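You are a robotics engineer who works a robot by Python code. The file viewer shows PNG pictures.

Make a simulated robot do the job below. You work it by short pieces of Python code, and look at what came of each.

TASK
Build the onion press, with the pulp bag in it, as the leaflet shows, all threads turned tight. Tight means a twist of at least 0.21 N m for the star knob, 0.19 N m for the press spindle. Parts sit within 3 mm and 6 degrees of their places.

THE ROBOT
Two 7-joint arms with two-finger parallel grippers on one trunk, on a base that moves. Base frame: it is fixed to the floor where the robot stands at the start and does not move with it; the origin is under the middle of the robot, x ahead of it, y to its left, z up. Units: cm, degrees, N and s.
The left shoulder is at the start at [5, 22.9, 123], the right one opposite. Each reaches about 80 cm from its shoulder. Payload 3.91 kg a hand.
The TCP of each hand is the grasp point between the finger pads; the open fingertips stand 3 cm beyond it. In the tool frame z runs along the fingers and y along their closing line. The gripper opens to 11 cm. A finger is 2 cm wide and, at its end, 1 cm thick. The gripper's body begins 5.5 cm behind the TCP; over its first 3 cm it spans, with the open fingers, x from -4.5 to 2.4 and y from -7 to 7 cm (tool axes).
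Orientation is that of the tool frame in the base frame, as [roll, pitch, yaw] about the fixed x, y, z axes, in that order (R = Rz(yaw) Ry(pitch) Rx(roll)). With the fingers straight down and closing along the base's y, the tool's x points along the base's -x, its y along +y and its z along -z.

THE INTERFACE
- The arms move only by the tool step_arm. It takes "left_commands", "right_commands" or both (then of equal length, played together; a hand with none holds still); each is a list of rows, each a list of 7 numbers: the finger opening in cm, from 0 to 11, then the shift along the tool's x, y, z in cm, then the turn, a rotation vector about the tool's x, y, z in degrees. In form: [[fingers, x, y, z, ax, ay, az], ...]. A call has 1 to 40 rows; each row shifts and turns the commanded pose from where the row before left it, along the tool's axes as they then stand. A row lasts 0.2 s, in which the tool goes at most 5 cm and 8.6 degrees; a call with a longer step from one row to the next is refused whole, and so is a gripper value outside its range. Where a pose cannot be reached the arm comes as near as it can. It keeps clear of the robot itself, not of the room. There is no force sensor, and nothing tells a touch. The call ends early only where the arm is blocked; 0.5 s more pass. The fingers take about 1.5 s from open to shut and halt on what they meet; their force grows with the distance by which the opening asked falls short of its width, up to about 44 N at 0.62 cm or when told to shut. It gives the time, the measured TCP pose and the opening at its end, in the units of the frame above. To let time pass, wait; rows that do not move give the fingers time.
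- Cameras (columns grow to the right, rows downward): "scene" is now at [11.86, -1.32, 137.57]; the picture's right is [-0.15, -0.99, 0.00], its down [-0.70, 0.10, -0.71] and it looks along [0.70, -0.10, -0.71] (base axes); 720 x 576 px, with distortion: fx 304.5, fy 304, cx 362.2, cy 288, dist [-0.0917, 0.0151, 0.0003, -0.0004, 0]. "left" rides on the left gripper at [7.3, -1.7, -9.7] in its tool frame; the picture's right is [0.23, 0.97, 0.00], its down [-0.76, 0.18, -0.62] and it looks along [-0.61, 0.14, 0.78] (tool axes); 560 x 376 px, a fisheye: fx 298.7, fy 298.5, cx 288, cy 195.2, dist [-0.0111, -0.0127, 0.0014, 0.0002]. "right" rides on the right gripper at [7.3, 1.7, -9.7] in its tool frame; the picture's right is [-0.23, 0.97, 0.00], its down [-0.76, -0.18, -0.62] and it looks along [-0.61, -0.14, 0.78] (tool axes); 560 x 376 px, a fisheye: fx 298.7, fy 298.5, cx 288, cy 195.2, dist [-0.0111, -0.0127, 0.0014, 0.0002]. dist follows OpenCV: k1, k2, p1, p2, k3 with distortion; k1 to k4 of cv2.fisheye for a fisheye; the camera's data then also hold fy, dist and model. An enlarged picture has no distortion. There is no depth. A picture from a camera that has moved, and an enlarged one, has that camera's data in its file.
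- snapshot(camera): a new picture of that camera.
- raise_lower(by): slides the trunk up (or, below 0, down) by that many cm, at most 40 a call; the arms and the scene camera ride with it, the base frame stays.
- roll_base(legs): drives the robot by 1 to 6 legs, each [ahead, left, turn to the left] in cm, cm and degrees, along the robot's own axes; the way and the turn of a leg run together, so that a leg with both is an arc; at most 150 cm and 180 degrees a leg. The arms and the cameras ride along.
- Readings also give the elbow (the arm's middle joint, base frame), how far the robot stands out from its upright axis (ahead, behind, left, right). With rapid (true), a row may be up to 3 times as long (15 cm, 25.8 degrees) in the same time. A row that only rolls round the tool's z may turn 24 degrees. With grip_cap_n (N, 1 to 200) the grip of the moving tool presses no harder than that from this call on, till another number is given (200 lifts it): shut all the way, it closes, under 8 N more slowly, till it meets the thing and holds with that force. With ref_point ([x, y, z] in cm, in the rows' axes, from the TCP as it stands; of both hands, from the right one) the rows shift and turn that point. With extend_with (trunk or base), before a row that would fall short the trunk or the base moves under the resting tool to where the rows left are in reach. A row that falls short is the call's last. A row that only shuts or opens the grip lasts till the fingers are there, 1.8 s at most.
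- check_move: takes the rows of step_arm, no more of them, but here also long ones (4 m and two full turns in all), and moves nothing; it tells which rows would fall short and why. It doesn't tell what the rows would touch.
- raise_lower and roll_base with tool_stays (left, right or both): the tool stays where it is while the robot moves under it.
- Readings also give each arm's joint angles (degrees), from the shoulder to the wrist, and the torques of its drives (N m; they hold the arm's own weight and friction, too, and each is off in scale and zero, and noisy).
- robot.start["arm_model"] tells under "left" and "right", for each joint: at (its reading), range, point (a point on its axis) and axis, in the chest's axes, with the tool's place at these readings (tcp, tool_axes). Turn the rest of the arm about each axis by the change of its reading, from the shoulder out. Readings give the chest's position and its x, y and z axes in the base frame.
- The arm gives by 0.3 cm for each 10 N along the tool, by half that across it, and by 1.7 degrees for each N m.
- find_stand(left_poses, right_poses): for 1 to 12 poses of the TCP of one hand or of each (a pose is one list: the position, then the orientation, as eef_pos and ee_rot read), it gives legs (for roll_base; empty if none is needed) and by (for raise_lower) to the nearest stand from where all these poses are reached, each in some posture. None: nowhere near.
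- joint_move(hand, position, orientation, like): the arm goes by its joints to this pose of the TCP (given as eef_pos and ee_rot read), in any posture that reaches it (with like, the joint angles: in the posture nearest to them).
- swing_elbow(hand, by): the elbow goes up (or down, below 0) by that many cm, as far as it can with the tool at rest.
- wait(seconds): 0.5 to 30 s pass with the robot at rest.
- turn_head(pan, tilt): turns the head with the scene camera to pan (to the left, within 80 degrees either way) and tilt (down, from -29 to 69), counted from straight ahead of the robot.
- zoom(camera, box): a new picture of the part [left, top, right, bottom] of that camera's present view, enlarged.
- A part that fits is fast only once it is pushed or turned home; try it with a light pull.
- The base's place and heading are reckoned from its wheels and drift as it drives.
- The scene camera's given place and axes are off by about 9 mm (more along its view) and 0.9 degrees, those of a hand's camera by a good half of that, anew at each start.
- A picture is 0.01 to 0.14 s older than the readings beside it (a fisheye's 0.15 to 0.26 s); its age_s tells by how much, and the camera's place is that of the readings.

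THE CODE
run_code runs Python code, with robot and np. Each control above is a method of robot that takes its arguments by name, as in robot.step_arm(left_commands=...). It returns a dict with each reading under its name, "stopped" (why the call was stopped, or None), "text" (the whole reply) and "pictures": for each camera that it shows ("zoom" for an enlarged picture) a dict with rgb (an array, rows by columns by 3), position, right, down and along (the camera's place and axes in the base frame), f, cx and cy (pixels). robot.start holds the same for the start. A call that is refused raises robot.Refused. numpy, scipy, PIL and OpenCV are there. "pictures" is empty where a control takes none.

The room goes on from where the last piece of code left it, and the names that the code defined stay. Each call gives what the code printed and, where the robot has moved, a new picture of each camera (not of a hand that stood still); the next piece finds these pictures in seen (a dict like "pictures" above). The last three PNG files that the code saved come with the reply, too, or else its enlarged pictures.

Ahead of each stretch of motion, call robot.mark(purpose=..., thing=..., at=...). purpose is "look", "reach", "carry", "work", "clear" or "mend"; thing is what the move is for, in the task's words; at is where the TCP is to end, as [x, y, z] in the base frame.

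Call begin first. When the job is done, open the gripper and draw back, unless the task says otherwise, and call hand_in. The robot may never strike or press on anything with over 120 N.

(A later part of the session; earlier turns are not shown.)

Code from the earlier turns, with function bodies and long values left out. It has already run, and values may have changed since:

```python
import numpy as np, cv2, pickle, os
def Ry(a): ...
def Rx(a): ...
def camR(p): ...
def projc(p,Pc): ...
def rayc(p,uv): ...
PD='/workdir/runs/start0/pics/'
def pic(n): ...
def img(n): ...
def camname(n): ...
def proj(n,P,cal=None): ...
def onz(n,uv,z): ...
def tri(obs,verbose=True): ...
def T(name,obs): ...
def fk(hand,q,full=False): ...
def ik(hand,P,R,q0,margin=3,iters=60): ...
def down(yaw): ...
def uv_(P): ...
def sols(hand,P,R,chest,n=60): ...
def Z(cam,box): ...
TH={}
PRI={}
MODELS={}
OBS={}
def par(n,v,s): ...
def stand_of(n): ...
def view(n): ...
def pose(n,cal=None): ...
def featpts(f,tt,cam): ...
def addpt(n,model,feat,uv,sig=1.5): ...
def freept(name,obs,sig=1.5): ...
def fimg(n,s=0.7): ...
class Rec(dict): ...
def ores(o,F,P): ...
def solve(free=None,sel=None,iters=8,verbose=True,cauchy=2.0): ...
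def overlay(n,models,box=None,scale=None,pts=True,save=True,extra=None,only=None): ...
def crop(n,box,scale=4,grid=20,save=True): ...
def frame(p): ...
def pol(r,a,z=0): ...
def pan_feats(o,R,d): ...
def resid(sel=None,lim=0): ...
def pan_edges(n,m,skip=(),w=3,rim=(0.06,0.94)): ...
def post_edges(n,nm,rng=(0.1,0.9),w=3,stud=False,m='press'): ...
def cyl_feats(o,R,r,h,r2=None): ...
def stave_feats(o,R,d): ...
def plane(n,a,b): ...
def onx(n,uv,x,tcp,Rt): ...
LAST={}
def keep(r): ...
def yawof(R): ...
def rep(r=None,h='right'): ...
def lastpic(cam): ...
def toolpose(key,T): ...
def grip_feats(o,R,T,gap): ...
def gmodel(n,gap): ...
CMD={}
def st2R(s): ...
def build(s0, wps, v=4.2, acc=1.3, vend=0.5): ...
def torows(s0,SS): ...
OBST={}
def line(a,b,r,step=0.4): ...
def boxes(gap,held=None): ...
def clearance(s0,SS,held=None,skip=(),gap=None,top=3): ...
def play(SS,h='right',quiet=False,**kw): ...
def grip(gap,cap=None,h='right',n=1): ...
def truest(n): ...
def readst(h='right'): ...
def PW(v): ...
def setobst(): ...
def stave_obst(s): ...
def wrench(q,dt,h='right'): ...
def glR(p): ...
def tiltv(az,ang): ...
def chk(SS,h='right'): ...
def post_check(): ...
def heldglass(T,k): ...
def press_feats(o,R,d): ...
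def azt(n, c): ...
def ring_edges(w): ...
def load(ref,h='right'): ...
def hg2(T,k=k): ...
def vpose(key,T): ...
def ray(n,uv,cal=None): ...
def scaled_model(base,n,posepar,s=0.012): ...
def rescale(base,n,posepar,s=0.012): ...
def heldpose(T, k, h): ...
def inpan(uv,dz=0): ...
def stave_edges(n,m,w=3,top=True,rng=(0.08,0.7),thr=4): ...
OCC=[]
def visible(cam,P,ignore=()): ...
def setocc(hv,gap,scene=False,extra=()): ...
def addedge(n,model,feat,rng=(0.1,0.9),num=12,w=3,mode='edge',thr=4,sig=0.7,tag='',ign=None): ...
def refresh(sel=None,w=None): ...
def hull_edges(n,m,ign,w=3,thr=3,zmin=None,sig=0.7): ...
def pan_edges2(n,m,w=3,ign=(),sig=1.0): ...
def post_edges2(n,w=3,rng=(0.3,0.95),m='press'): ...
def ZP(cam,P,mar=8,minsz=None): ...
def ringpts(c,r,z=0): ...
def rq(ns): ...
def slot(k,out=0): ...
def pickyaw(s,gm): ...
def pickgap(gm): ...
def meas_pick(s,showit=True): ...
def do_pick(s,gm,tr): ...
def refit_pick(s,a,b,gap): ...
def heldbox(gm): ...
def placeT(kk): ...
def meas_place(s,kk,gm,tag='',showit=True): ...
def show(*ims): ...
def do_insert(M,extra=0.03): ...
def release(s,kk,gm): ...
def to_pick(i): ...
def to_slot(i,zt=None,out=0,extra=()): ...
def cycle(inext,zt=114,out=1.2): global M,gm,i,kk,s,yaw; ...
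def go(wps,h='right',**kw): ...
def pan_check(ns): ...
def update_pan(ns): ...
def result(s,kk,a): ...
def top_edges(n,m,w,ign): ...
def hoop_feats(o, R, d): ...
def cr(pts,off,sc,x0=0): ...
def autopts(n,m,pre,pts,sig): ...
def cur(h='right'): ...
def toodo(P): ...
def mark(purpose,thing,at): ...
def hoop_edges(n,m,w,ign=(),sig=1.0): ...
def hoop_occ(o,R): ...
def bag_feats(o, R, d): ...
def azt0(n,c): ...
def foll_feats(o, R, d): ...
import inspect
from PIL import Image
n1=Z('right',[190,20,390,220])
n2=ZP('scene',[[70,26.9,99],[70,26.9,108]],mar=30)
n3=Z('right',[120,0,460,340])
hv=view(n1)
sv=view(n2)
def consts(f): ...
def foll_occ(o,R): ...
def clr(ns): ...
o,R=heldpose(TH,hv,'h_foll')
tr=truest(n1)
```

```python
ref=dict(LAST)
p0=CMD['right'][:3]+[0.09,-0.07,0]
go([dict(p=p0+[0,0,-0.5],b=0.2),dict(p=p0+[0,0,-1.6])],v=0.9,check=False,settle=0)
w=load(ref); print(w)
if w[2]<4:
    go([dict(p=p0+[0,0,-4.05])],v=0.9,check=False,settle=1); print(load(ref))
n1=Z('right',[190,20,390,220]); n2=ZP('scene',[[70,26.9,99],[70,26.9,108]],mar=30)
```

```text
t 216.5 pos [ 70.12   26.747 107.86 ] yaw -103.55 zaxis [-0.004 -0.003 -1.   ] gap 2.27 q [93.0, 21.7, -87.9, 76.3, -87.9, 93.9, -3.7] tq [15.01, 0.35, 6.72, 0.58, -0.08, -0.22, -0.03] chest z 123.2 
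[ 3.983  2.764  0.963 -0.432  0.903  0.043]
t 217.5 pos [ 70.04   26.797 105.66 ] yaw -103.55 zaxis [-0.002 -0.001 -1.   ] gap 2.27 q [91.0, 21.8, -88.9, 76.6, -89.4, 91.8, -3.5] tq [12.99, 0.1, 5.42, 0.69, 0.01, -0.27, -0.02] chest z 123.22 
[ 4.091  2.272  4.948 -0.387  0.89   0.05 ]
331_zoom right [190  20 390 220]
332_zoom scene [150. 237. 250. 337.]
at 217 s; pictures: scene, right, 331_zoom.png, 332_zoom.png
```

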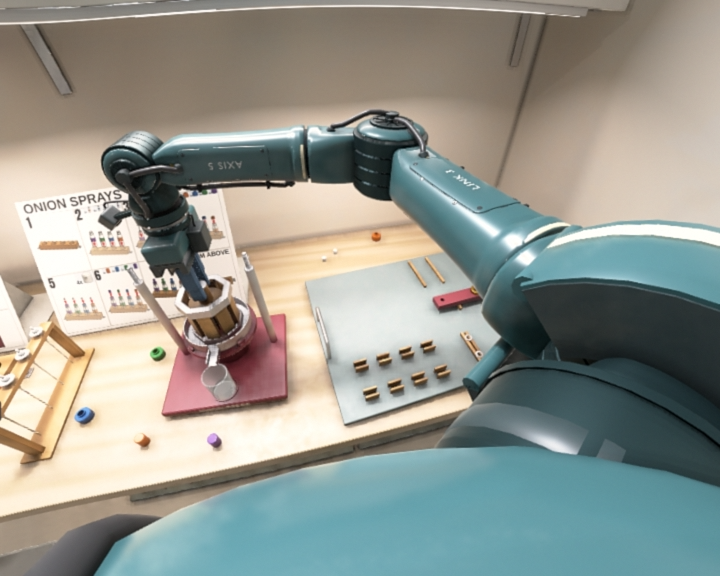

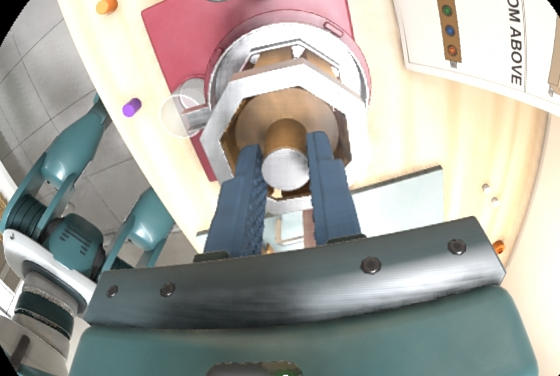

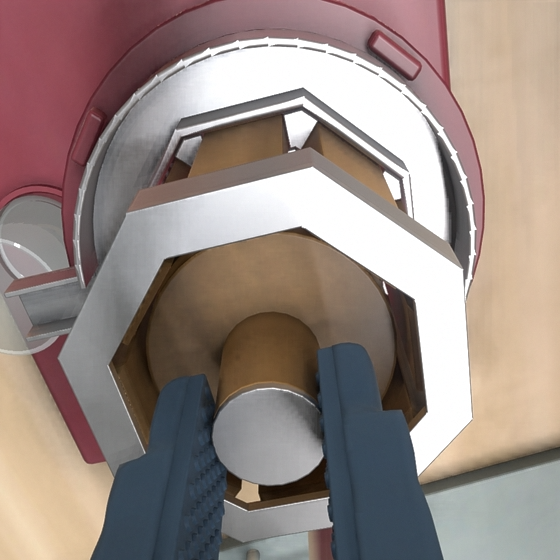

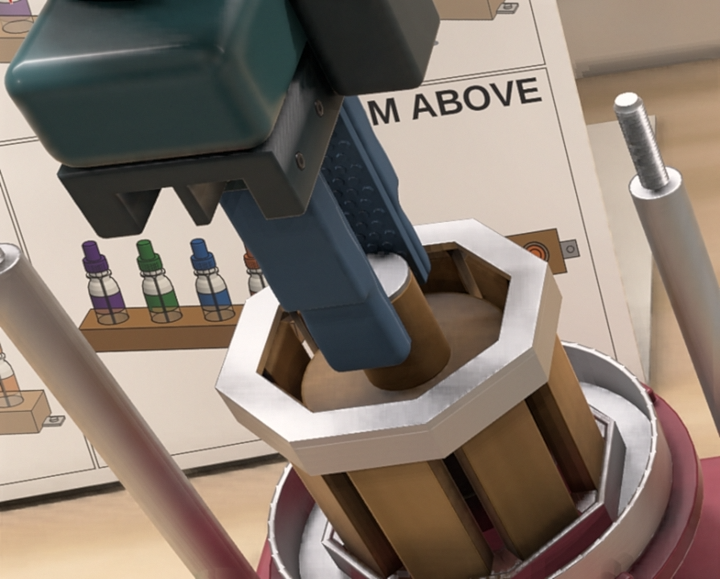

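```python
import glob,os
def nm(k): 
    c=[os.path.basename(p)[:-5] for p in glob.glob(PD+'*.json') if os.path.basename(p).split('_')[0].lstrip('0')==str(k)]; return c
print({k:nm(k) for k in (255,270,271,296,47,55,297,46,45,295,267,21,89)})
I=lambda k: Image.fromarray(img(nm(k)[0]))
show(I(255),I(270),I(271)); show(I(296),I(47),I(55))
```

```text
{255: ['255_zoom'], 270: ['270_zoom'], 271: ['271_zoom'], 296: ['296_zoom'], 47: ['047_zoom'], 55: ['055_zoom'], 297: ['297_zoom'], 46: ['046_zoom'], 45: ['045_zoom'], 295: ['295_zoom'], 267: ['267_zoom'], 21: ['021_zoom'], 89: ['089_zoom']}
at 217 s; pictures: ov070.png, ov071.png
```

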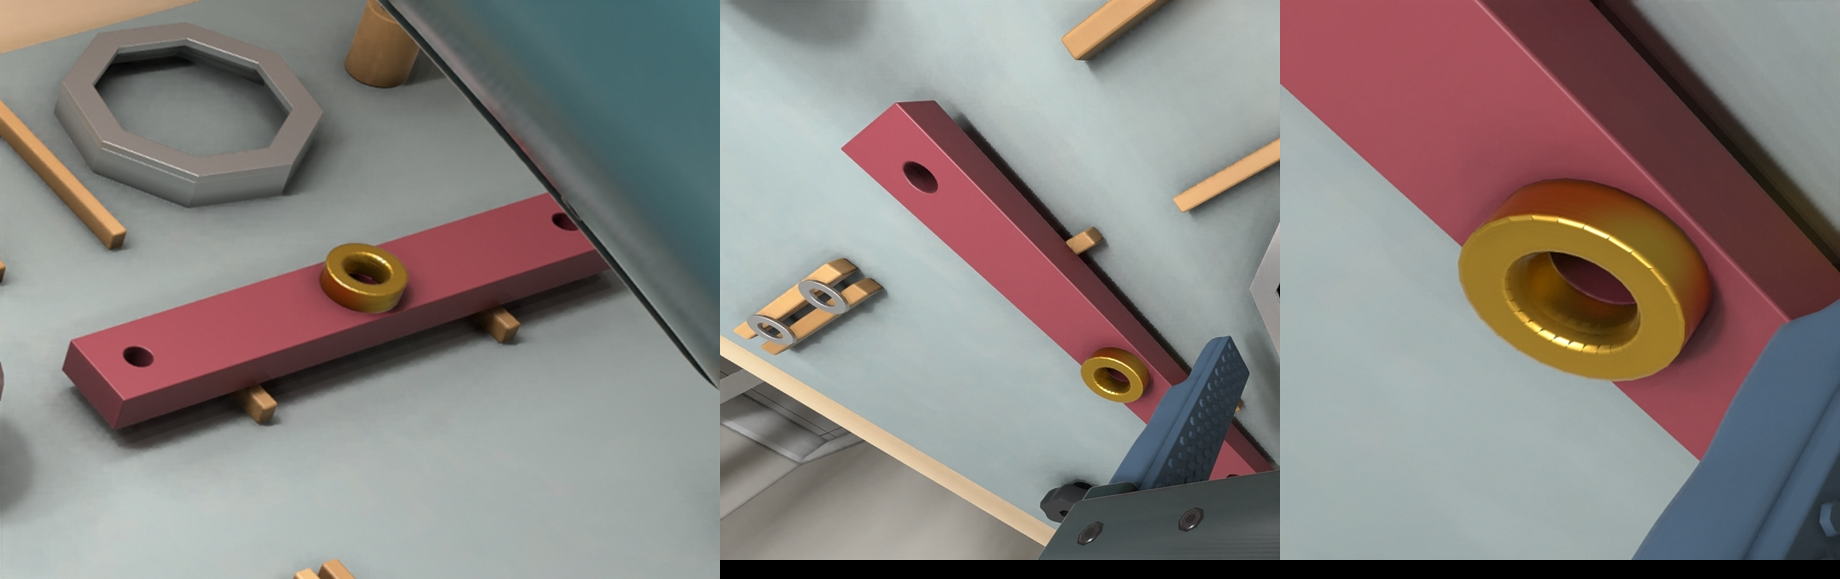

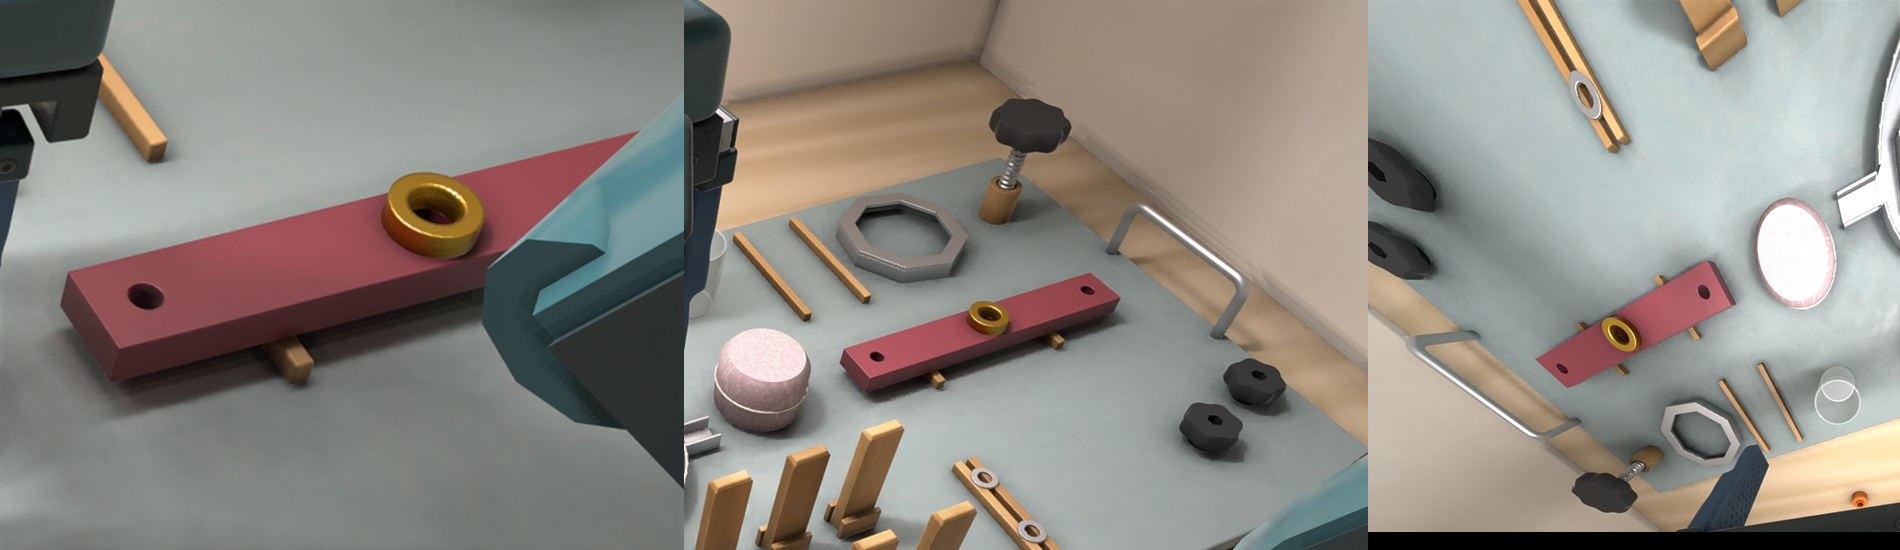

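```python
def beam_feats(o,R,d):
    L,W,Tk,s,rh,rn,hn,ri=d; P=lambda x,y,z:o+R@np.array([x,y,z]); F={}
    for z,t in ((0,'t'),(-Tk,'b')):
        F[t+'FL']=('pt',P(-W,L,z)); F[t+'BL']=('pt',P(W,L,z)); F[t+'FR']=('pt',P(-W,-L,z)); F[t+'BR']=('pt',P(W,-L,z))
        F[t+'F']=('line',P(-W,-L,z),P(-W,L,z)); F[t+'B']=('line',P(W,-L,z),P(W,L,z)); F[t+'L']=('line',P(-W,L,z),P(W,L,z)); F[t+'R']=('line',P(-W,-L,z),P(W,-L,z))
    F['hL']=('circ',P(0,s,0),R,rh); F['hR']=('circ',P(0,-s,0),R,rh); F['cL']=('pt',P(0,s,0)); F['cR']=('pt',P(0,-s,0))
    F['nt']=('circ',P(0,0,hn),R,rn); F['nb']=('circ',o,R,rn); F['ni']=('circ',P(0,0,hn),R,ri); F['nc']=('pt',P(0,0,hn))
    F['na']=('sil',o,P(0,0,hn),rn,1); F['nd']=('sil',o,P(0,0,hn),rn,-1)
    return F
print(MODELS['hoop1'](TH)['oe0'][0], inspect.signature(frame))
par('beam0',[61.1,-27.5,88.3,-6.3,0,0],[1,1,1,3,.05,.05]); par('beam_d',[10.3,1.5,1.4,8.8,.43,1.3,.8,.7],[1,.4,.4,.03,.2,.3,.3,.3])
MODELS['beam0']=lambda T: beam_feats(*frame(T['beam0']),T['beam_d'])
for n,pts in {'270_zoom':{'tFL':(122,149),'tBL':(176,103),'bBL':(215,100),'cL':(200,177),'nc':(393,380)},
 '255_zoom':{'tBL':(72,341),'tFL':(123,402),'bBL':(63,370),'bFL':(114,429),'cL':(138,356),'nc':(365,268),'cR':(568,220)},
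 '047_zoom':{'tBL':(169.5,366),'tFL':(197,398),'tBR':(427,287),'tFR':(459,314)}}.items():
    for k,uv in pts.items(): addpt(n,'beam0',k,uv,2.0)
solve(free=['beam0','beam_d'])
show(overlay('255_zoom',['beam0'],save=False),overlay('270_zoom',['beam0'],save=False))
```

```text
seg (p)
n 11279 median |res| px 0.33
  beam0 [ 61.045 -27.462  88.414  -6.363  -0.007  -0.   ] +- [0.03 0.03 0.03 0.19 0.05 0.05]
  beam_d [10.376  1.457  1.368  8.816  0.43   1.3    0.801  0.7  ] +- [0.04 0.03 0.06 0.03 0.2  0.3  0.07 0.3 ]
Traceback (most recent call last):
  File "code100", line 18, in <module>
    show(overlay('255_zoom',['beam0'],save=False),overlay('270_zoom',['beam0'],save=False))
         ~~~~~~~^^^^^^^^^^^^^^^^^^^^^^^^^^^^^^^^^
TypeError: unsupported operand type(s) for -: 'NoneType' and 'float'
at 217 s; pictures: none, as the robot has not moved
```

```python
_bf=beam_feats
def beam_feats(o,R,d): return {k:(('seg',)+v[1:] if v[0]=='line' else v) for k,v in _bf(o,R,d).items()}
def beam_edges(n,m,w,ign=(),sig=0.8):
    t,_=pose(n); F=MODELS[m](TH); N=0; o=F['nb'][1]; R=F['nb'][2]; l=R.T@(t-o); d=TH['beam_d']
    for k in ('tF','tB'): N+=addedge(n,m,k,(0.03,0.97),24,w,'edge',2.5,sig,ign=ign)
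    for k in ('tL','tR'): N+=addedge(n,m,k,(0.15,0.85),6,w,'edge',2.5,sig,ign=ign)
    if l[0]<-d[1]-1: N+=addedge(n,m,'bF',(0.03,0.97),12,w,'edge',3,sig*2,ign=ign)
    if l[0]>d[1]+1: N+=addedge(n,m,'bB',(0.03,0.97),12,w,'edge',3,sig*2,ign=ign)
    for k in ('hL','hR'): N+=addedge(n,m,k,(0,1),12,min(w,4),'edge',2.5,sig,ign=ign)
    N+=addedge(n,m,'nt',(0,1),20,w,'edge',3,sig*1.5,ign=tuple(ign)+('nut',))
    return N
def beam_occ(o,R):
    d=TH['beam_d']; return [('beam',o,R,(-d[1],-d[0],-d[2]),(d[1],d[0],-0.02)),('nut',o,R,(-d[5]*.9,-d[5]*.9,0.03),(d[5]*.9,d[5]*.9,d[6]))]
OCC.clear(); print(type(OCC))
for w in (5,3):
    for n in ('255_zoom','270_zoom','047_zoom','296_zoom','055_zoom'):
        if n=='270_zoom': setocc(view(n),11,extra=beam_occ(*frame(TH['beam0']))[1:])
        else: setocc(hv,2.3,extra=beam_occ(*frame(TH['beam0']))[1:])
        print(beam_edges(n,'beam0',w),end=' ')
    solve(free=['beam0','beam_d'])
show(overlay('255_zoom',['beam0'],save=False),overlay('270_zoom',['beam0'],save=False))
show(overlay('271_zoom',['beam0'],save=False),overlay('296_zoom',['beam0'],save=False))
```

```text
<class 'list'>
105 71 108 78 113 n 11754 median |res| px 0.33
  beam0 [ 61.049 -27.452  88.417  -6.414  -0.019   0.013] +- [0.01 0.01 0.01 0.04 0.04 0.05]
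  beam_d [10.398  1.484  1.37   8.812  0.467  1.295  0.805  0.7  ] +- [0.01 0.01 0.02 0.01 0.01 0.01 0.02 0.3 ]
102 74 109 76 113 n 11753 median |res| px 0.33
  beam0 [ 61.049 -27.453  88.417  -6.413  -0.018   0.013] +- [0.   0.01 0.01 0.04 0.04 0.05]
  beam_d [10.399  1.484  1.371  8.814  0.468  1.296  0.806  0.7  ] +- [0.01 0.01 0.02 0.01 0.01 0.01 0.02 0.3 ]
at 217 s; pictures: ov072.png, ov073.png
```

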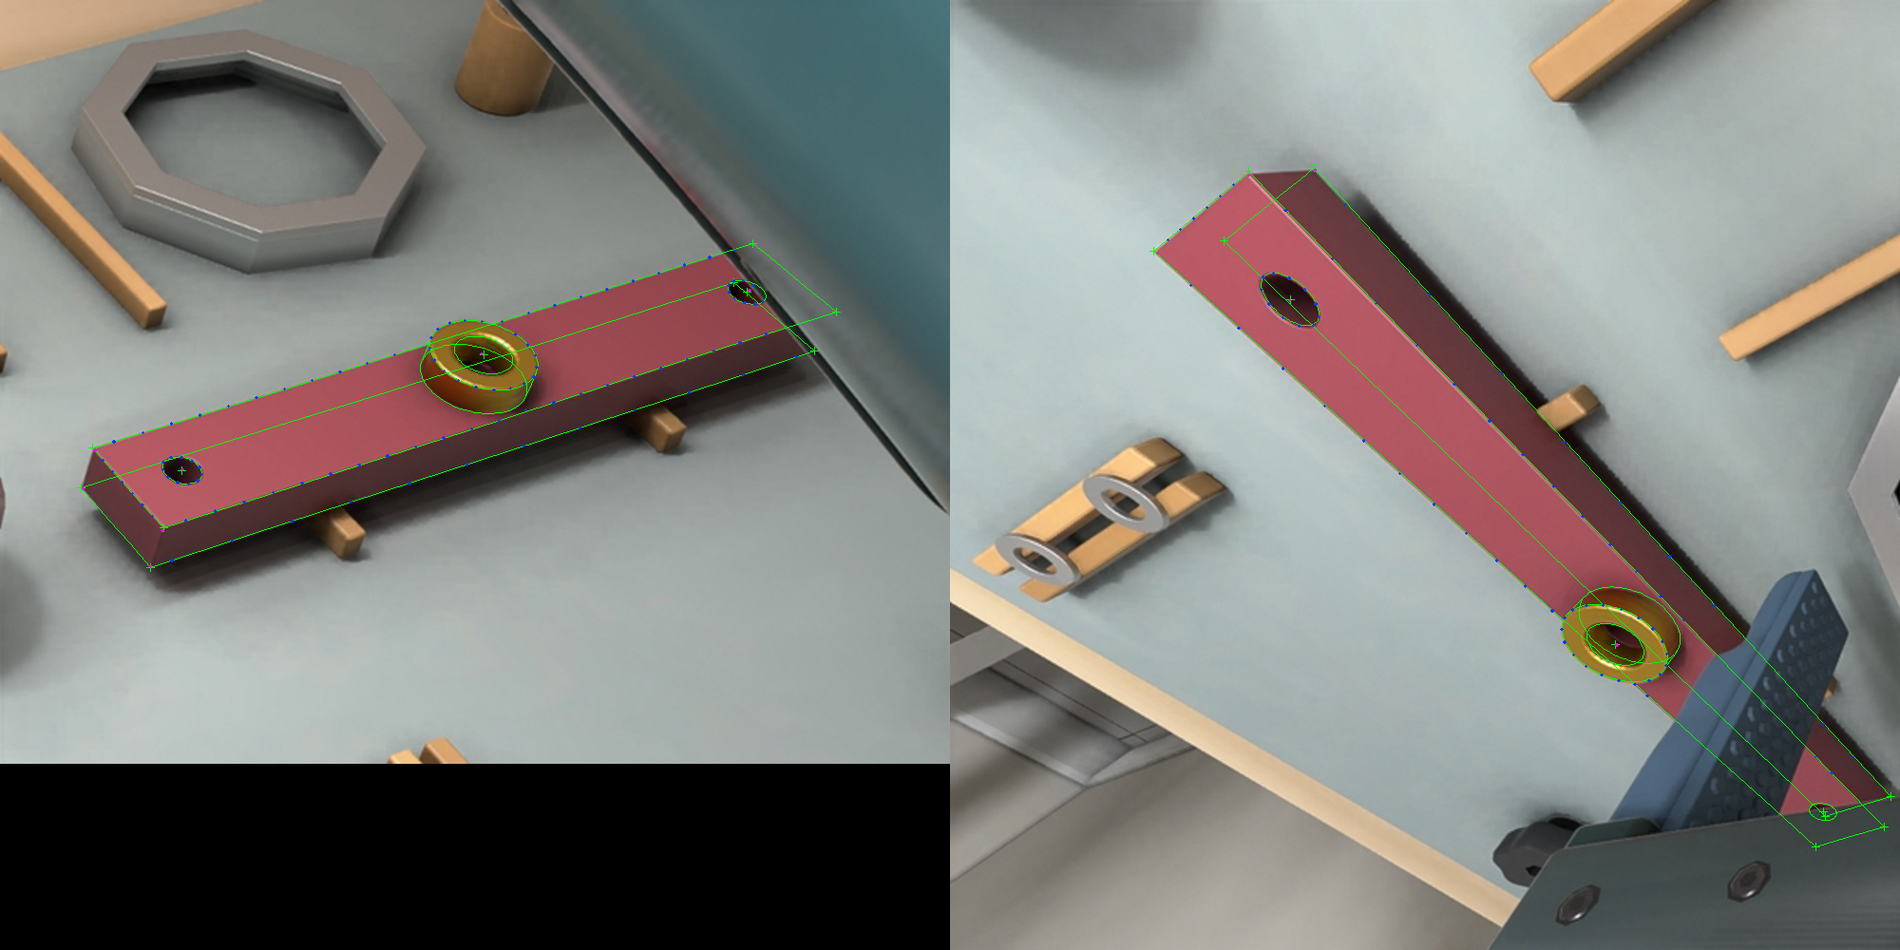

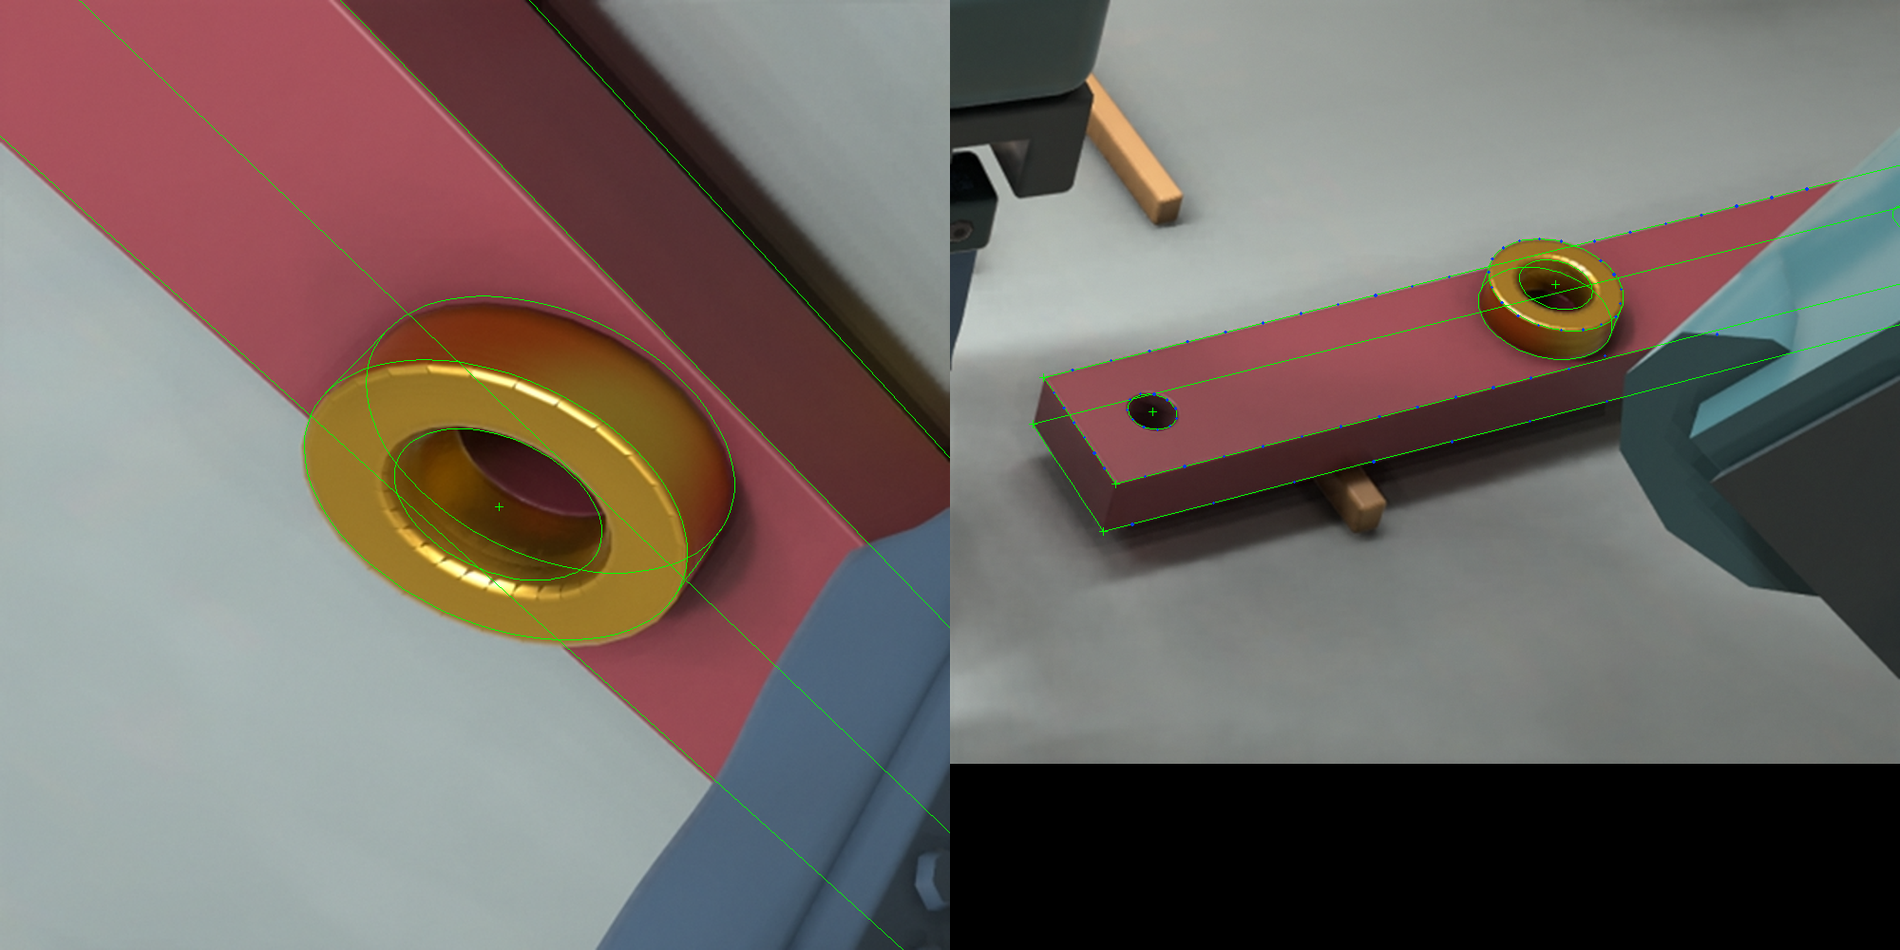

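```python
print(OBST['beam'],OBST['hoop'],OBST['spindle'])
b=TH['beam0']
mark('clear','follower',[70,26.8,110])
grip(3.3)
mark('reach','crossbeam',[b[0],b[1],89.8])
wp=[dict(p=[70.05,26.8,111.5],b=2.0),dict(p=[68.6,19,114.6],b=4,gap=3.6),dict(p=[66.5,8,112],b=6,gap=4.5),dict(p=[b[0]+.3,b[1]+2,98],yaw=b[3]-90,gap=5.0,b=3),dict(p=[b[0],b[1],93.0])]
go(wp,minc=0.4)
n1=Z('right',[150,0,430,280]); n2=ZP('scene',[[70,26.9,99],[70,26.9,108]],mar=30)
```

```text
65.873  27.87  101.136   0.15 ]
 [ 65.736  27.306 101.136   0.15 ]
 [ 65.599  26.743 101.136   0.15 ]
 [ 65.462  26.18  101.136   0.15 ]
 [ 66.896  29.112 102.286   0.15 ]
 [ 66.782  28.643 102.286   0.15 ]
 [ 66.668  28.173 102.286   0.15 ]
 [ 66.553  27.704 102.286   0.15 ]
 [ 66.439  27.235 102.286   0.15 ]
 [ 66.325  26.765 102.286   0.15 ]
 [ 66.211  26.296 102.286   0.15 ]
 [ 65.462  26.178 102.286   0.15 ]
 [ 65.763  25.683 102.286   0.15 ]
 [ 66.065  25.188 102.286   0.15 ]
 [ 66.366  24.693 102.286   0.15 ]
 [ 66.667  24.198 102.286   0.15 ]
 [ 66.968  23.703 102.286   0.15 ]
 [ 67.27   23.208 102.286   0.15 ]
 [ 65.462  26.178 101.136   0.15 ]
 [ 65.763  25.683 101.136   0.15 ]
 [ 66.065  25.188 101.136   0.15 ]
 [ 66.366  24.693 101.136   0.15 ]
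 [ 66.667  24.198 101.136   0.15 ]
 [ 66.968  23.703 101.136   0.15 ]
 [ 67.27   23.208 101.136   0.15 ]
 [ 66.211  26.295 102.286   0.15 ]
 [ 66.462  25.882 102.286   0.15 ]
 [ 66.713  25.469 102.286   0.15 ]
 [ 66.964  25.057 102.286   0.15 ]
 [ 67.215  24.644 102.286   0.15 ]
 [ 67.466  24.232 102.286   0.15 ]
 [ 67.717  23.819 102.286   0.15 ]
 [ 67.271  23.207 102.286   0.15 ]
 [ 67.834  23.069 102.286   0.15 ]
 [ 68.397  22.932 102.286   0.15 ]
 [ 68.96   22.795 102.286   0.15 ]
 [ 69.524  22.658 102.286   0.15 ]
 [ 70.087  22.521 102.286   0.15 ]
 [ 70.65   22.384 102.286   0.15 ]
 [ 67.271  23.207 101.136   0.15 ]
 [ 67.834  23.069 101.136   0.15 ]
 [ 68.397  22.932 101.136   0.15 ]
 [ 68.96   22.795 101.136   0.15 ]
 [ 69.524  22.658 101.136   0.15 ]
 [ 70.087  22.521 101.136   0.15 ]
 [ 70.65   22.384 101.136   0.15 ]
 [ 67.718  23.818 102.286   0.15 ]
 [ 68.187  23.704 102.286   0.15 ]
 [ 68.657  23.59  102.286   0.15 ]
 [ 69.126  23.475 102.286   0.15 ]
 [ 69.595  23.361 102.286   0.15 ]
 [ 70.065  23.247 102.286   0.15 ]
 [ 70.534  23.133 102.286   0.15 ]
 [ 70.652  22.384 102.286   0.15 ]
 [ 71.147  22.685 102.286   0.15 ]
 [ 71.642  22.987 102.286   0.15 ]
 [ 72.137  23.288 102.286   0.15 ]
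 [ 72.632  23.589 102.286   0.15 ]
 [ 73.127  23.89  102.286   0.15 ]
 [ 73.622  24.192 102.286   0.15 ]
 [ 70.652  22.384 101.136   0.15 ]
 [ 71.147  22.685 101.136   0.15 ]
 [ 71.642  22.987 101.136   0.15 ]
 [ 72.137  23.288 101.136   0.15 ]
 [ 72.632  23.589 101.136   0.15 ]
 [ 73.127  23.89  101.136   0.15 ]
 [ 73.622  24.192 101.136   0.15 ]
 [ 70.535  23.133 102.286   0.15 ]
 [ 70.948  23.384 102.286   0.15 ]
 [ 71.361  23.635 102.286   0.15 ]
 [ 71.773  23.886 102.286   0.15 ]
 [ 72.186  24.137 102.286   0.15 ]
 [ 72.598  24.388 102.286   0.15 ]
 [ 73.011  24.639 102.286   0.15 ]
 [ 73.623  24.193 102.286   0.15 ]
 [ 73.761  24.756 102.286   0.15 ]
 [ 73.898  25.319 102.286   0.15 ]
 [ 74.035  25.883 102.286   0.15 ]
 [ 74.172  26.446 102.286   0.15 ]
 [ 74.309  27.009 102.286   0.15 ]
 [ 74.446  27.572 102.286   0.15 ]
 [ 73.623  24.193 101.136   0.15 ]
 [ 73.761  24.756 101.136   0.15 ]
 [ 73.898  25.319 101.136   0.15 ]
 [ 74.035  25.883 101.136   0.15 ]
 [ 74.172  26.446 101.136   0.15 ]
 [ 74.309  27.009 101.136   0.15 ]
 [ 74.446  27.572 101.136   0.15 ]
 [ 73.012  24.64  102.286   0.15 ]
 [ 73.126  25.11  102.286   0.15 ]
 [ 73.24   25.579 102.286   0.15 ]
 [ 73.355  26.048 102.286   0.15 ]
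 [ 73.469  26.517 102.286   0.15 ]
 [ 73.583  26.987 102.286   0.15 ]
 [ 73.697  27.456 102.286   0.15 ]
 [ 74.446  27.574 102.286   0.15 ]
 [ 74.145  28.069 102.286   0.15 ]
 [ 73.843  28.564 102.286   0.15 ]
 [ 73.542  29.059 102.286   0.15 ]
 [ 73.241  29.554 102.286   0.15 ]
 [ 72.939  30.049 102.286   0.15 ]
 [ 72.638  30.545 102.286   0.15 ]
 [ 74.446  27.574 101.136   0.15 ]
 [ 74.145  28.069 101.136   0.15 ]
 [ 73.843  28.564 101.136   0.15 ]
 [ 73.542  29.059 101.136   0.15 ]
 [ 73.241  29.554 101.136   0.15 ]
 [ 72.939  30.049 101.136   0.15 ]
 [ 72.638  30.545 101.136   0.15 ]
 [ 73.697  27.457 102.286   0.15 ]
 [ 73.446  27.87  102.286   0.15 ]
 [ 73.195  28.283 102.286   0.15 ]
 [ 72.944  28.695 102.286   0.15 ]
 [ 72.693  29.108 102.286   0.15 ]
 [ 72.442  29.521 102.286   0.15 ]
 [ 72.191  29.933 102.286   0.15 ]
 [ 72.637  30.546 102.286   0.15 ]
 [ 72.074  30.683 102.286   0.15 ]
 [ 71.511  30.82  102.286   0.15 ]
 [ 70.947  30.957 102.286   0.15 ]
 [ 70.384  31.094 102.286   0.15 ]
 [ 69.821  31.231 102.286   0.15 ]
 [ 69.258  31.368 102.286   0.15 ]
 [ 72.637  30.546 101.136   0.15 ]
 [ 72.074  30.683 101.136   0.15 ]
 [ 71.511  30.82  101.136   0.15 ]
 [ 70.947  30.957 101.136   0.15 ]
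 [ 70.384  31.094 101.136   0.15 ]
 [ 69.821  31.231 101.136   0.15 ]
 [ 69.258  31.368 101.136   0.15 ]
 [ 72.19   29.934 102.286   0.15 ]
 [ 71.72   30.048 102.286   0.15 ]
 [ 71.251  30.162 102.286   0.15 ]
 [ 70.782  30.277 102.286   0.15 ]
 [ 70.313  30.391 102.286   0.15 ]
 [ 69.843  30.505 102.286   0.15 ]
 [ 69.374  30.619 102.286   0.15 ]
 [ 69.256  31.368 102.286   0.15 ]
 [ 68.761  31.067 102.286   0.15 ]
 [ 68.266  30.765 102.286   0.15 ]
 [ 67.771  30.464 102.286   0.15 ]
 [ 67.276  30.163 102.286   0.15 ]
 [ 66.781  29.862 102.286   0.15 ]
 [ 66.285  29.56  102.286   0.15 ]
 [ 69.256  31.368 101.136   0.15 ]
 [ 68.761  31.067 101.136   0.15 ]
 [ 68.266  30.765 101.136   0.15 ]
 [ 67.771  30.464 101.136   0.15 ]
 [ 67.276  30.163 101.136   0.15 ]
 [ 66.781  29.862 101.136   0.15 ]
 [ 66.285  29.56  101.136   0.15 ]
 [ 69.373  30.619 102.286   0.15 ]
 [ 68.96   30.368 102.286   0.15 ]
 [ 68.547  30.117 102.286   0.15 ]
 [ 68.135  29.866 102.286   0.15 ]
 [ 67.722  29.615 102.286   0.15 ]
 [ 67.309  29.364 102.286   0.15 ]
 [ 66.897  29.113 102.286   0.15 ]] [[ 73.75  -39.2    94.5     0.55 ]
 [ 73.708 -38.722  94.5     0.55 ]
 [ 73.584 -38.259  94.5     0.55 ]
 [ 73.382 -37.825  94.5     0.55 ]
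 [ 73.107 -37.432  94.5     0.55 ]
 [ 72.768 -37.093  94.5     0.55 ]
 [ 72.375 -36.818  94.5     0.55 ]
 [ 71.941 -36.616  94.5     0.55 ]
 [ 71.478 -36.492  94.5     0.55 ]
 [ 71.    -36.45   94.5     0.55 ]
 [ 70.522 -36.492  94.5     0.55 ]
 [ 70.059 -36.616  94.5     0.55 ]
 [ 69.625 -36.818  94.5     0.55 ]
 [ 69.232 -37.093  94.5     0.55 ]
 [ 68.893 -37.432  94.5     0.55 ]
 [ 68.618 -37.825  94.5     0.55 ]
 [ 68.416 -38.259  94.5     0.55 ]
 [ 68.292 -38.722  94.5     0.55 ]
 [ 68.25  -39.2    94.5     0.55 ]
 [ 68.292 -39.678  94.5     0.55 ]
 [ 68.416 -40.141  94.5     0.55 ]
 [ 68.618 -40.575  94.5     0.55 ]
 [ 68.893 -40.968  94.5     0.55 ]
 [ 69.232 -41.307  94.5     0.55 ]
 [ 69.625 -41.582  94.5     0.55 ]
 [ 70.059 -41.784  94.5     0.55 ]
 [ 70.522 -41.908  94.5     0.55 ]
 [ 71.    -41.95   94.5     0.55 ]
 [ 71.478 -41.908  94.5     0.55 ]
 [ 71.941 -41.784  94.5     0.55 ]
 [ 72.375 -41.582  94.5     0.55 ]
 [ 72.768 -41.307  94.5     0.55 ]
 [ 73.107 -40.968  94.5     0.55 ]
 [ 73.382 -40.575  94.5     0.55 ]
 [ 73.584 -40.141  94.5     0.55 ]
 [ 73.708 -39.678  94.5     0.55 ]
 [ 71.    -39.2    87.      1.2  ]
 [ 71.    -39.2    87.412   1.2  ]
 [ 71.    -39.2    87.824   1.2  ]
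 [ 71.    -39.2    88.235   1.2  ]
 [ 71.    -39.2    88.647   1.2  ]
 [ 71.    -39.2    89.059   1.2  ]
 [ 71.    -39.2    89.471   1.2  ]
 [ 71.    -39.2    89.882   1.2  ]
 [ 71.    -39.2    90.294   1.2  ]
 [ 71.    -39.2    90.706   1.2  ]
 [ 71.    -39.2    91.118   1.2  ]
 [ 71.    -39.2    91.529   1.2  ]
 [ 71.    -39.2    91.941   1.2  ]
 [ 71.    -39.2    92.353   1.2  ]
 [ 71.    -39.2    92.765   1.2  ]
 [ 71.    -39.2    93.176   1.2  ]
 [ 71.    -39.2    93.588   1.2  ]
 [ 71.    -39.2    94.      1.2  ]]
t 218.0 pos [ 69.951  26.938 105.36 ] yaw -103.55 zaxis [-0.004 -0.001 -1.   ] gap 3.26 q [90.7, 21.9, -89.0, 76.8, -89.6, 91.5, -3.4] tq [15.32, 0.26, 7.0, 0.53, 0.01, -0.14, -0.05] chest z 123.2 
rows 21 clearance [(('hoop', 'tip+'), (0.59, 0.0)), (('q5', 'tip+'), (0.72, 0.0)), (('q0', 'tip-'), (0.72, 0.0))]
t 223.2 pos [ 60.959 -27.469  93.12 ] yaw -96.65 zaxis [ 0.001 -0.004 -1.   ] gap 5.01 q [75.4, 102.5, -98.0, 97.8, -90.1, 67.5, -70.2] tq [3.06, 2.61, 6.68, 0.37, -0.01, -0.1, -0.03] chest z 122.6 
337_zoom right [150   0 430 280]
338_zoom scene [150. 237. 250. 337.]
at 223 s; pictures: scene, right, 337_zoom.png, 338_zoom.png
```

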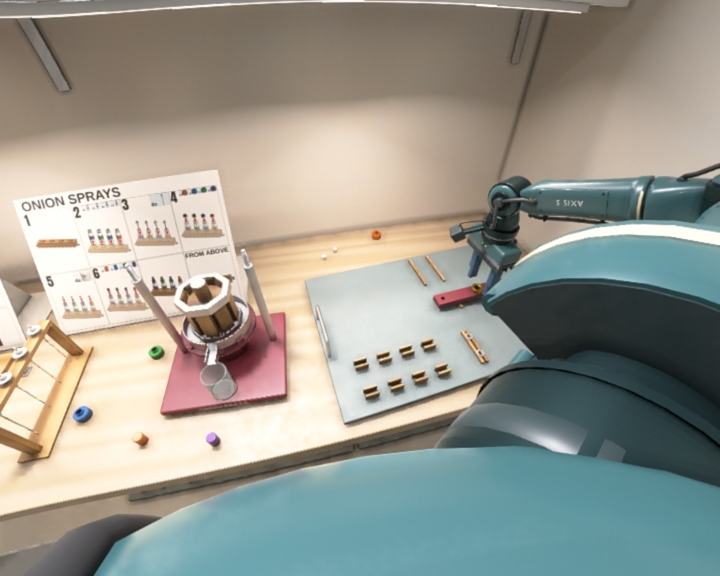

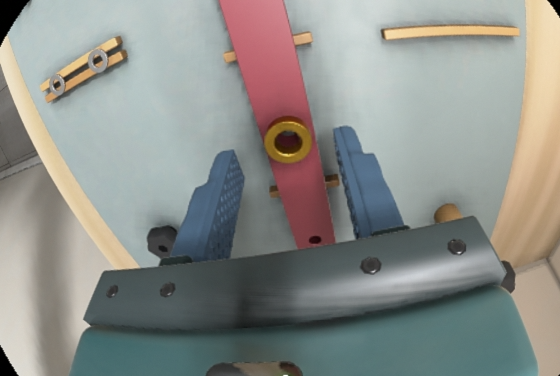

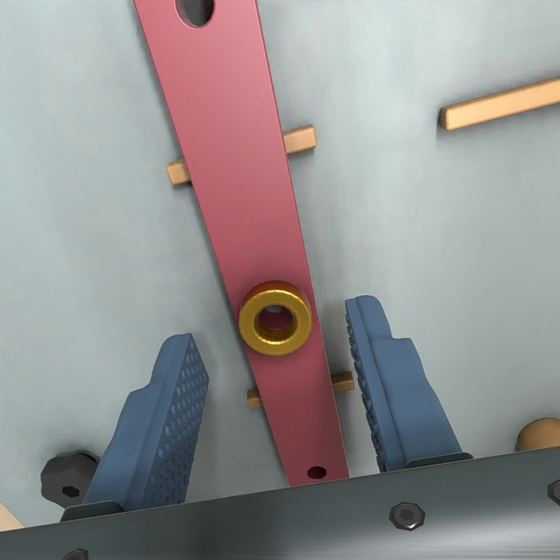

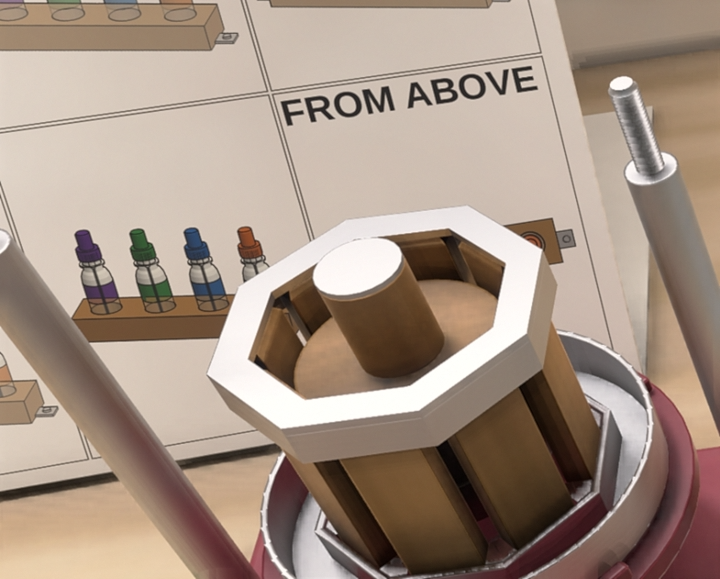

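```python
hv=view(n1); sv=view(n2); PRI[hv][1][:]=[.1]*6
par('foll1',[69.98,26.88,104.1,0,0,0],[.5,.5,.5,.01,3,3]); MODELS['foll1']=lambda T: foll_feats(*frame(T['foll1']),T['foll_d'])
for w in (8,3):
    clr([n1,n2])
    setocc(hv,5.0,extra=beam_occ(*frame(TH['beam0']))[1:]); a=beam_edges(n1,'beam0',w)
    setocc(hv,5.0,scene=True,extra=foll_occ(*frame(TH['foll1']))+hoop_occ(*frame(TH['hoop1'])))
    b=hoop_edges(n2,'hoop1',w,('hoop',))+post_edges2(n2,w)
    c=addedge(n2,'foll1','top',(0,1),24,w,'edge',3,0.8,ign=('fstem',))+addedge(n2,'foll1','dt',(0,1),40,w,'edge',3,0.8,ign=('fdisc',))+addedge(n2,'foll1','sa',(0.1,.9),6,w,'edge',3,0.8,ign=('fstem','fdisc'))+addedge(n2,'foll1','sb',(0.1,.9),6,w,'edge',3,0.8,ign=('fstem','fdisc'))
    solve(free=[hv,sv,'foll1'],verbose=False,iters=5); print(a,b,c)
tr=truest(n1); print(tr,TH['foll1'],TH[hv],TH[sv])
nw=ZP('right',[TH['p_washN'],TH['p_washF']],mar=15); nk=ZP('right',[[47.75,-33.45,88.2]],mar=25)
nws=ZP('scene',[TH['p_washN'],TH['p_washF']],mar=12)
show(overlay(n1,['beam0'],save=False),overlay(n2,['foll1','hoop1'],save=False))
show(*[Image.fromarray(img(n)) for n in (nw,nk,nws)])
```

```text
64 134 47
64 132 45
[ 60.905 -27.551  93.131 -96.574  -0.231  -0.061] [ 69.851  26.838 104.289  -0.     -0.027   0.148] [ 0.048  0.034  0.015  0.018 -0.011  0.013] [-0.013  0.006  0.005 -0.022  0.009  0.005]
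340_zoom right [ 32.  29. 122. 119.]
341_zoom right [118. 204. 208. 294.]
342_zoom scene [425. 294. 525. 394.]
at 223 s; pictures: ov074.png, ov075.png
```

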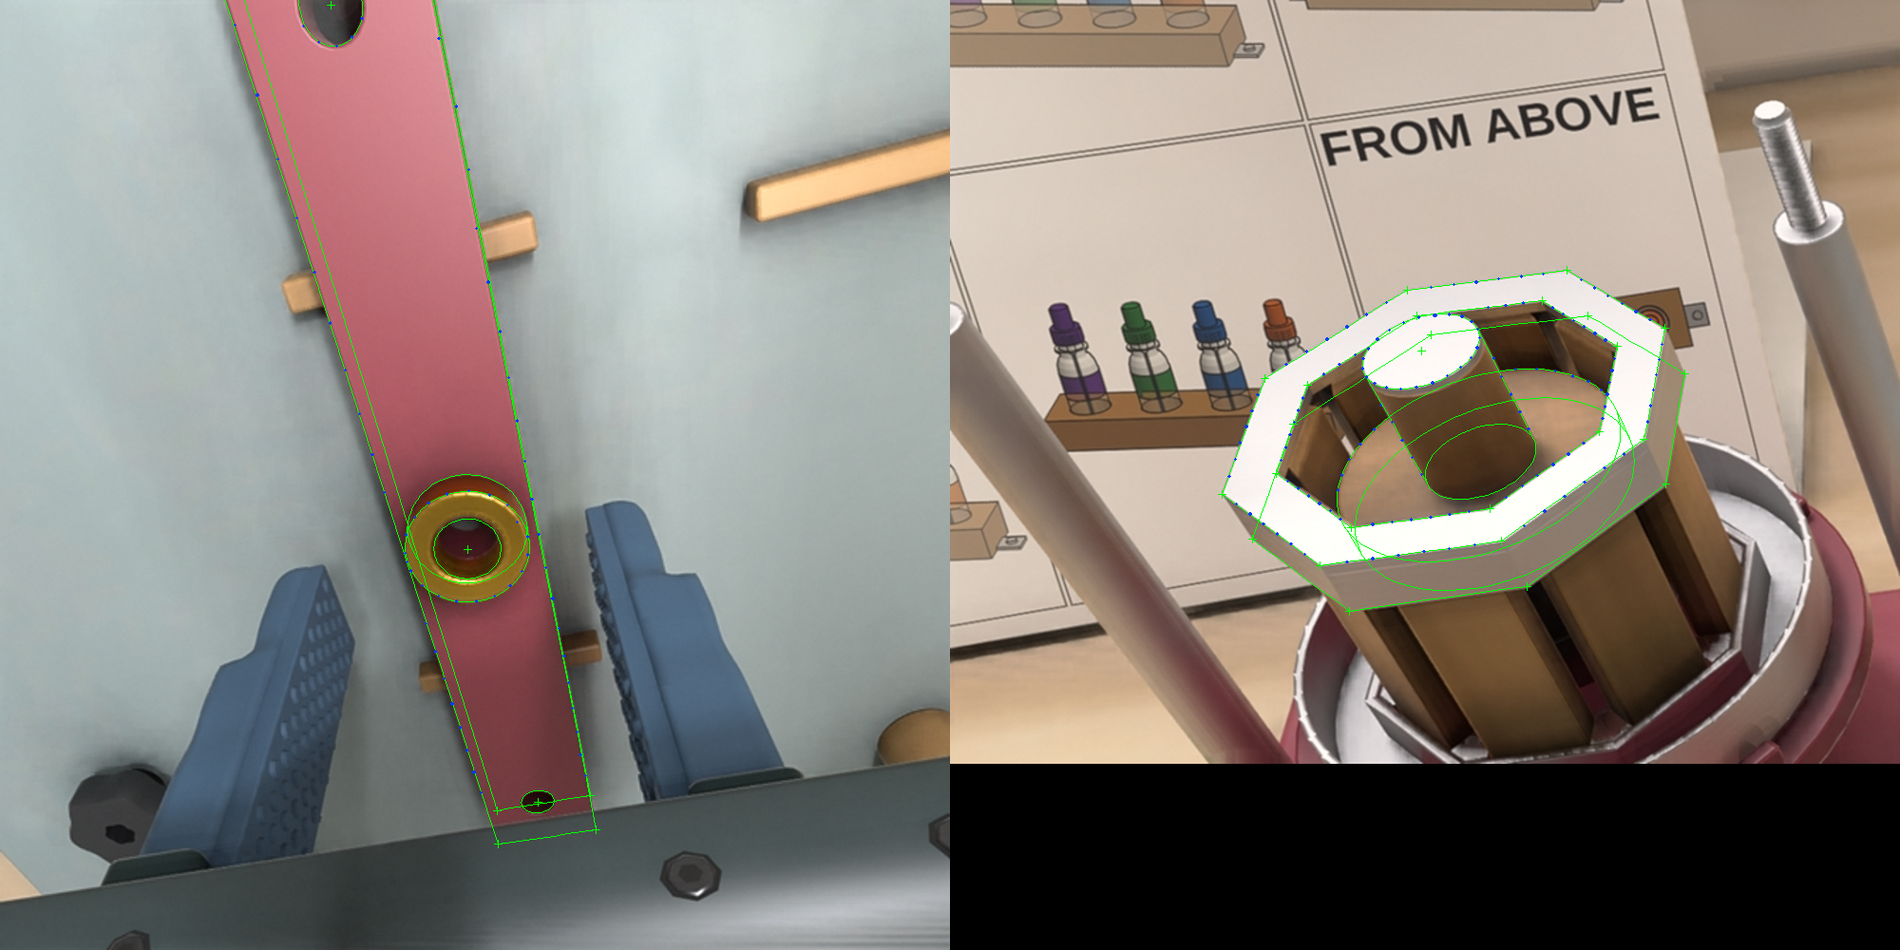

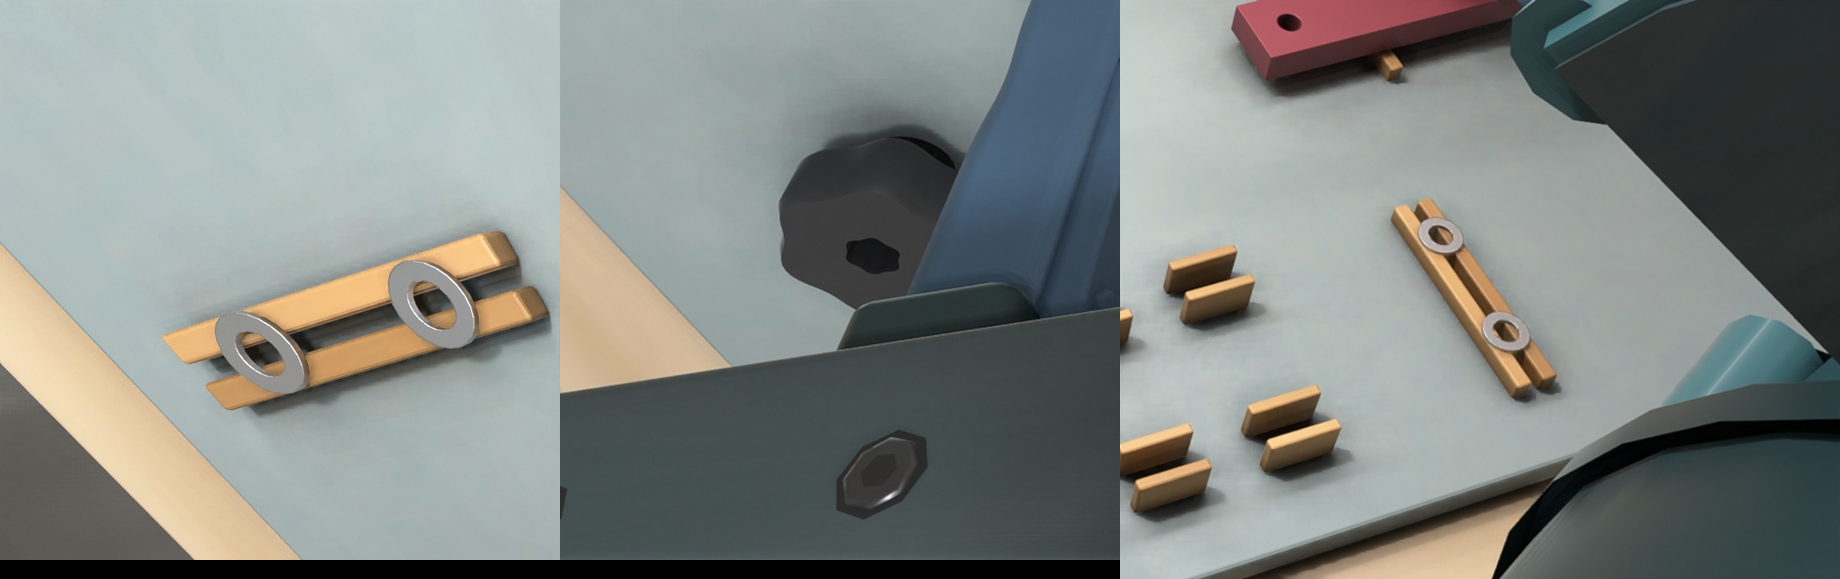

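```python
ref=dict(LAST); b=TH['beam0']
tgt=np.array([b[0],b[1],89.8])+CMD['right'][:3]-tr[:3]
go([dict(p=tgt+[0,0,2],b=.5,yaw=CMD['right'][3]+b[3]-90-tr[3]),dict(p=tgt)],v=1.2,skip=('beam',))
w=load(ref); print(w)
if w[2]<4:
    grip(0,cap=40); print(load(ref))
n1=Z('right',[150,0,430,280])
```

```text
rows 4 clearance [(('spindle', 'body'), (4.81, 4.0)), (('spindle', 'fing+'), (8.45, 0.0)), (('spindle', 'wrist'), (8.97, 4.0))]
t 224.5 pos [ 61.109 -27.459  89.65 ] yaw -96.65 zaxis [ 0.001 -0.004 -1.   ] gap 5.01 q [72.6, 99.3, -101.5, 95.1, -89.9, 61.0, -69.8] tq [3.42, 3.89, 6.43, 0.53, -0.04, -0.08, -0.04] chest z 122.6 
[ 3.995 -1.084 -2.254  0.175  0.8   -0.013]
t 225.3 pos [ 61.079 -27.459  89.69 ] yaw -96.65 zaxis [-0.    -0.004 -1.   ] gap 2.97 q [72.5, 99.3, -101.4, 95.1, -89.9, 61.1, -69.8] tq [3.74, 3.24, 6.79, -0.15, -0.03, -0.27, -0.09] chest z 122.6 
[ 0.322  1.962 -0.691 -0.423  0.292 -0.062]
346_zoom right [150   0 430 280]
at 225 s; pictures: scene, right, 346_zoom.png
```

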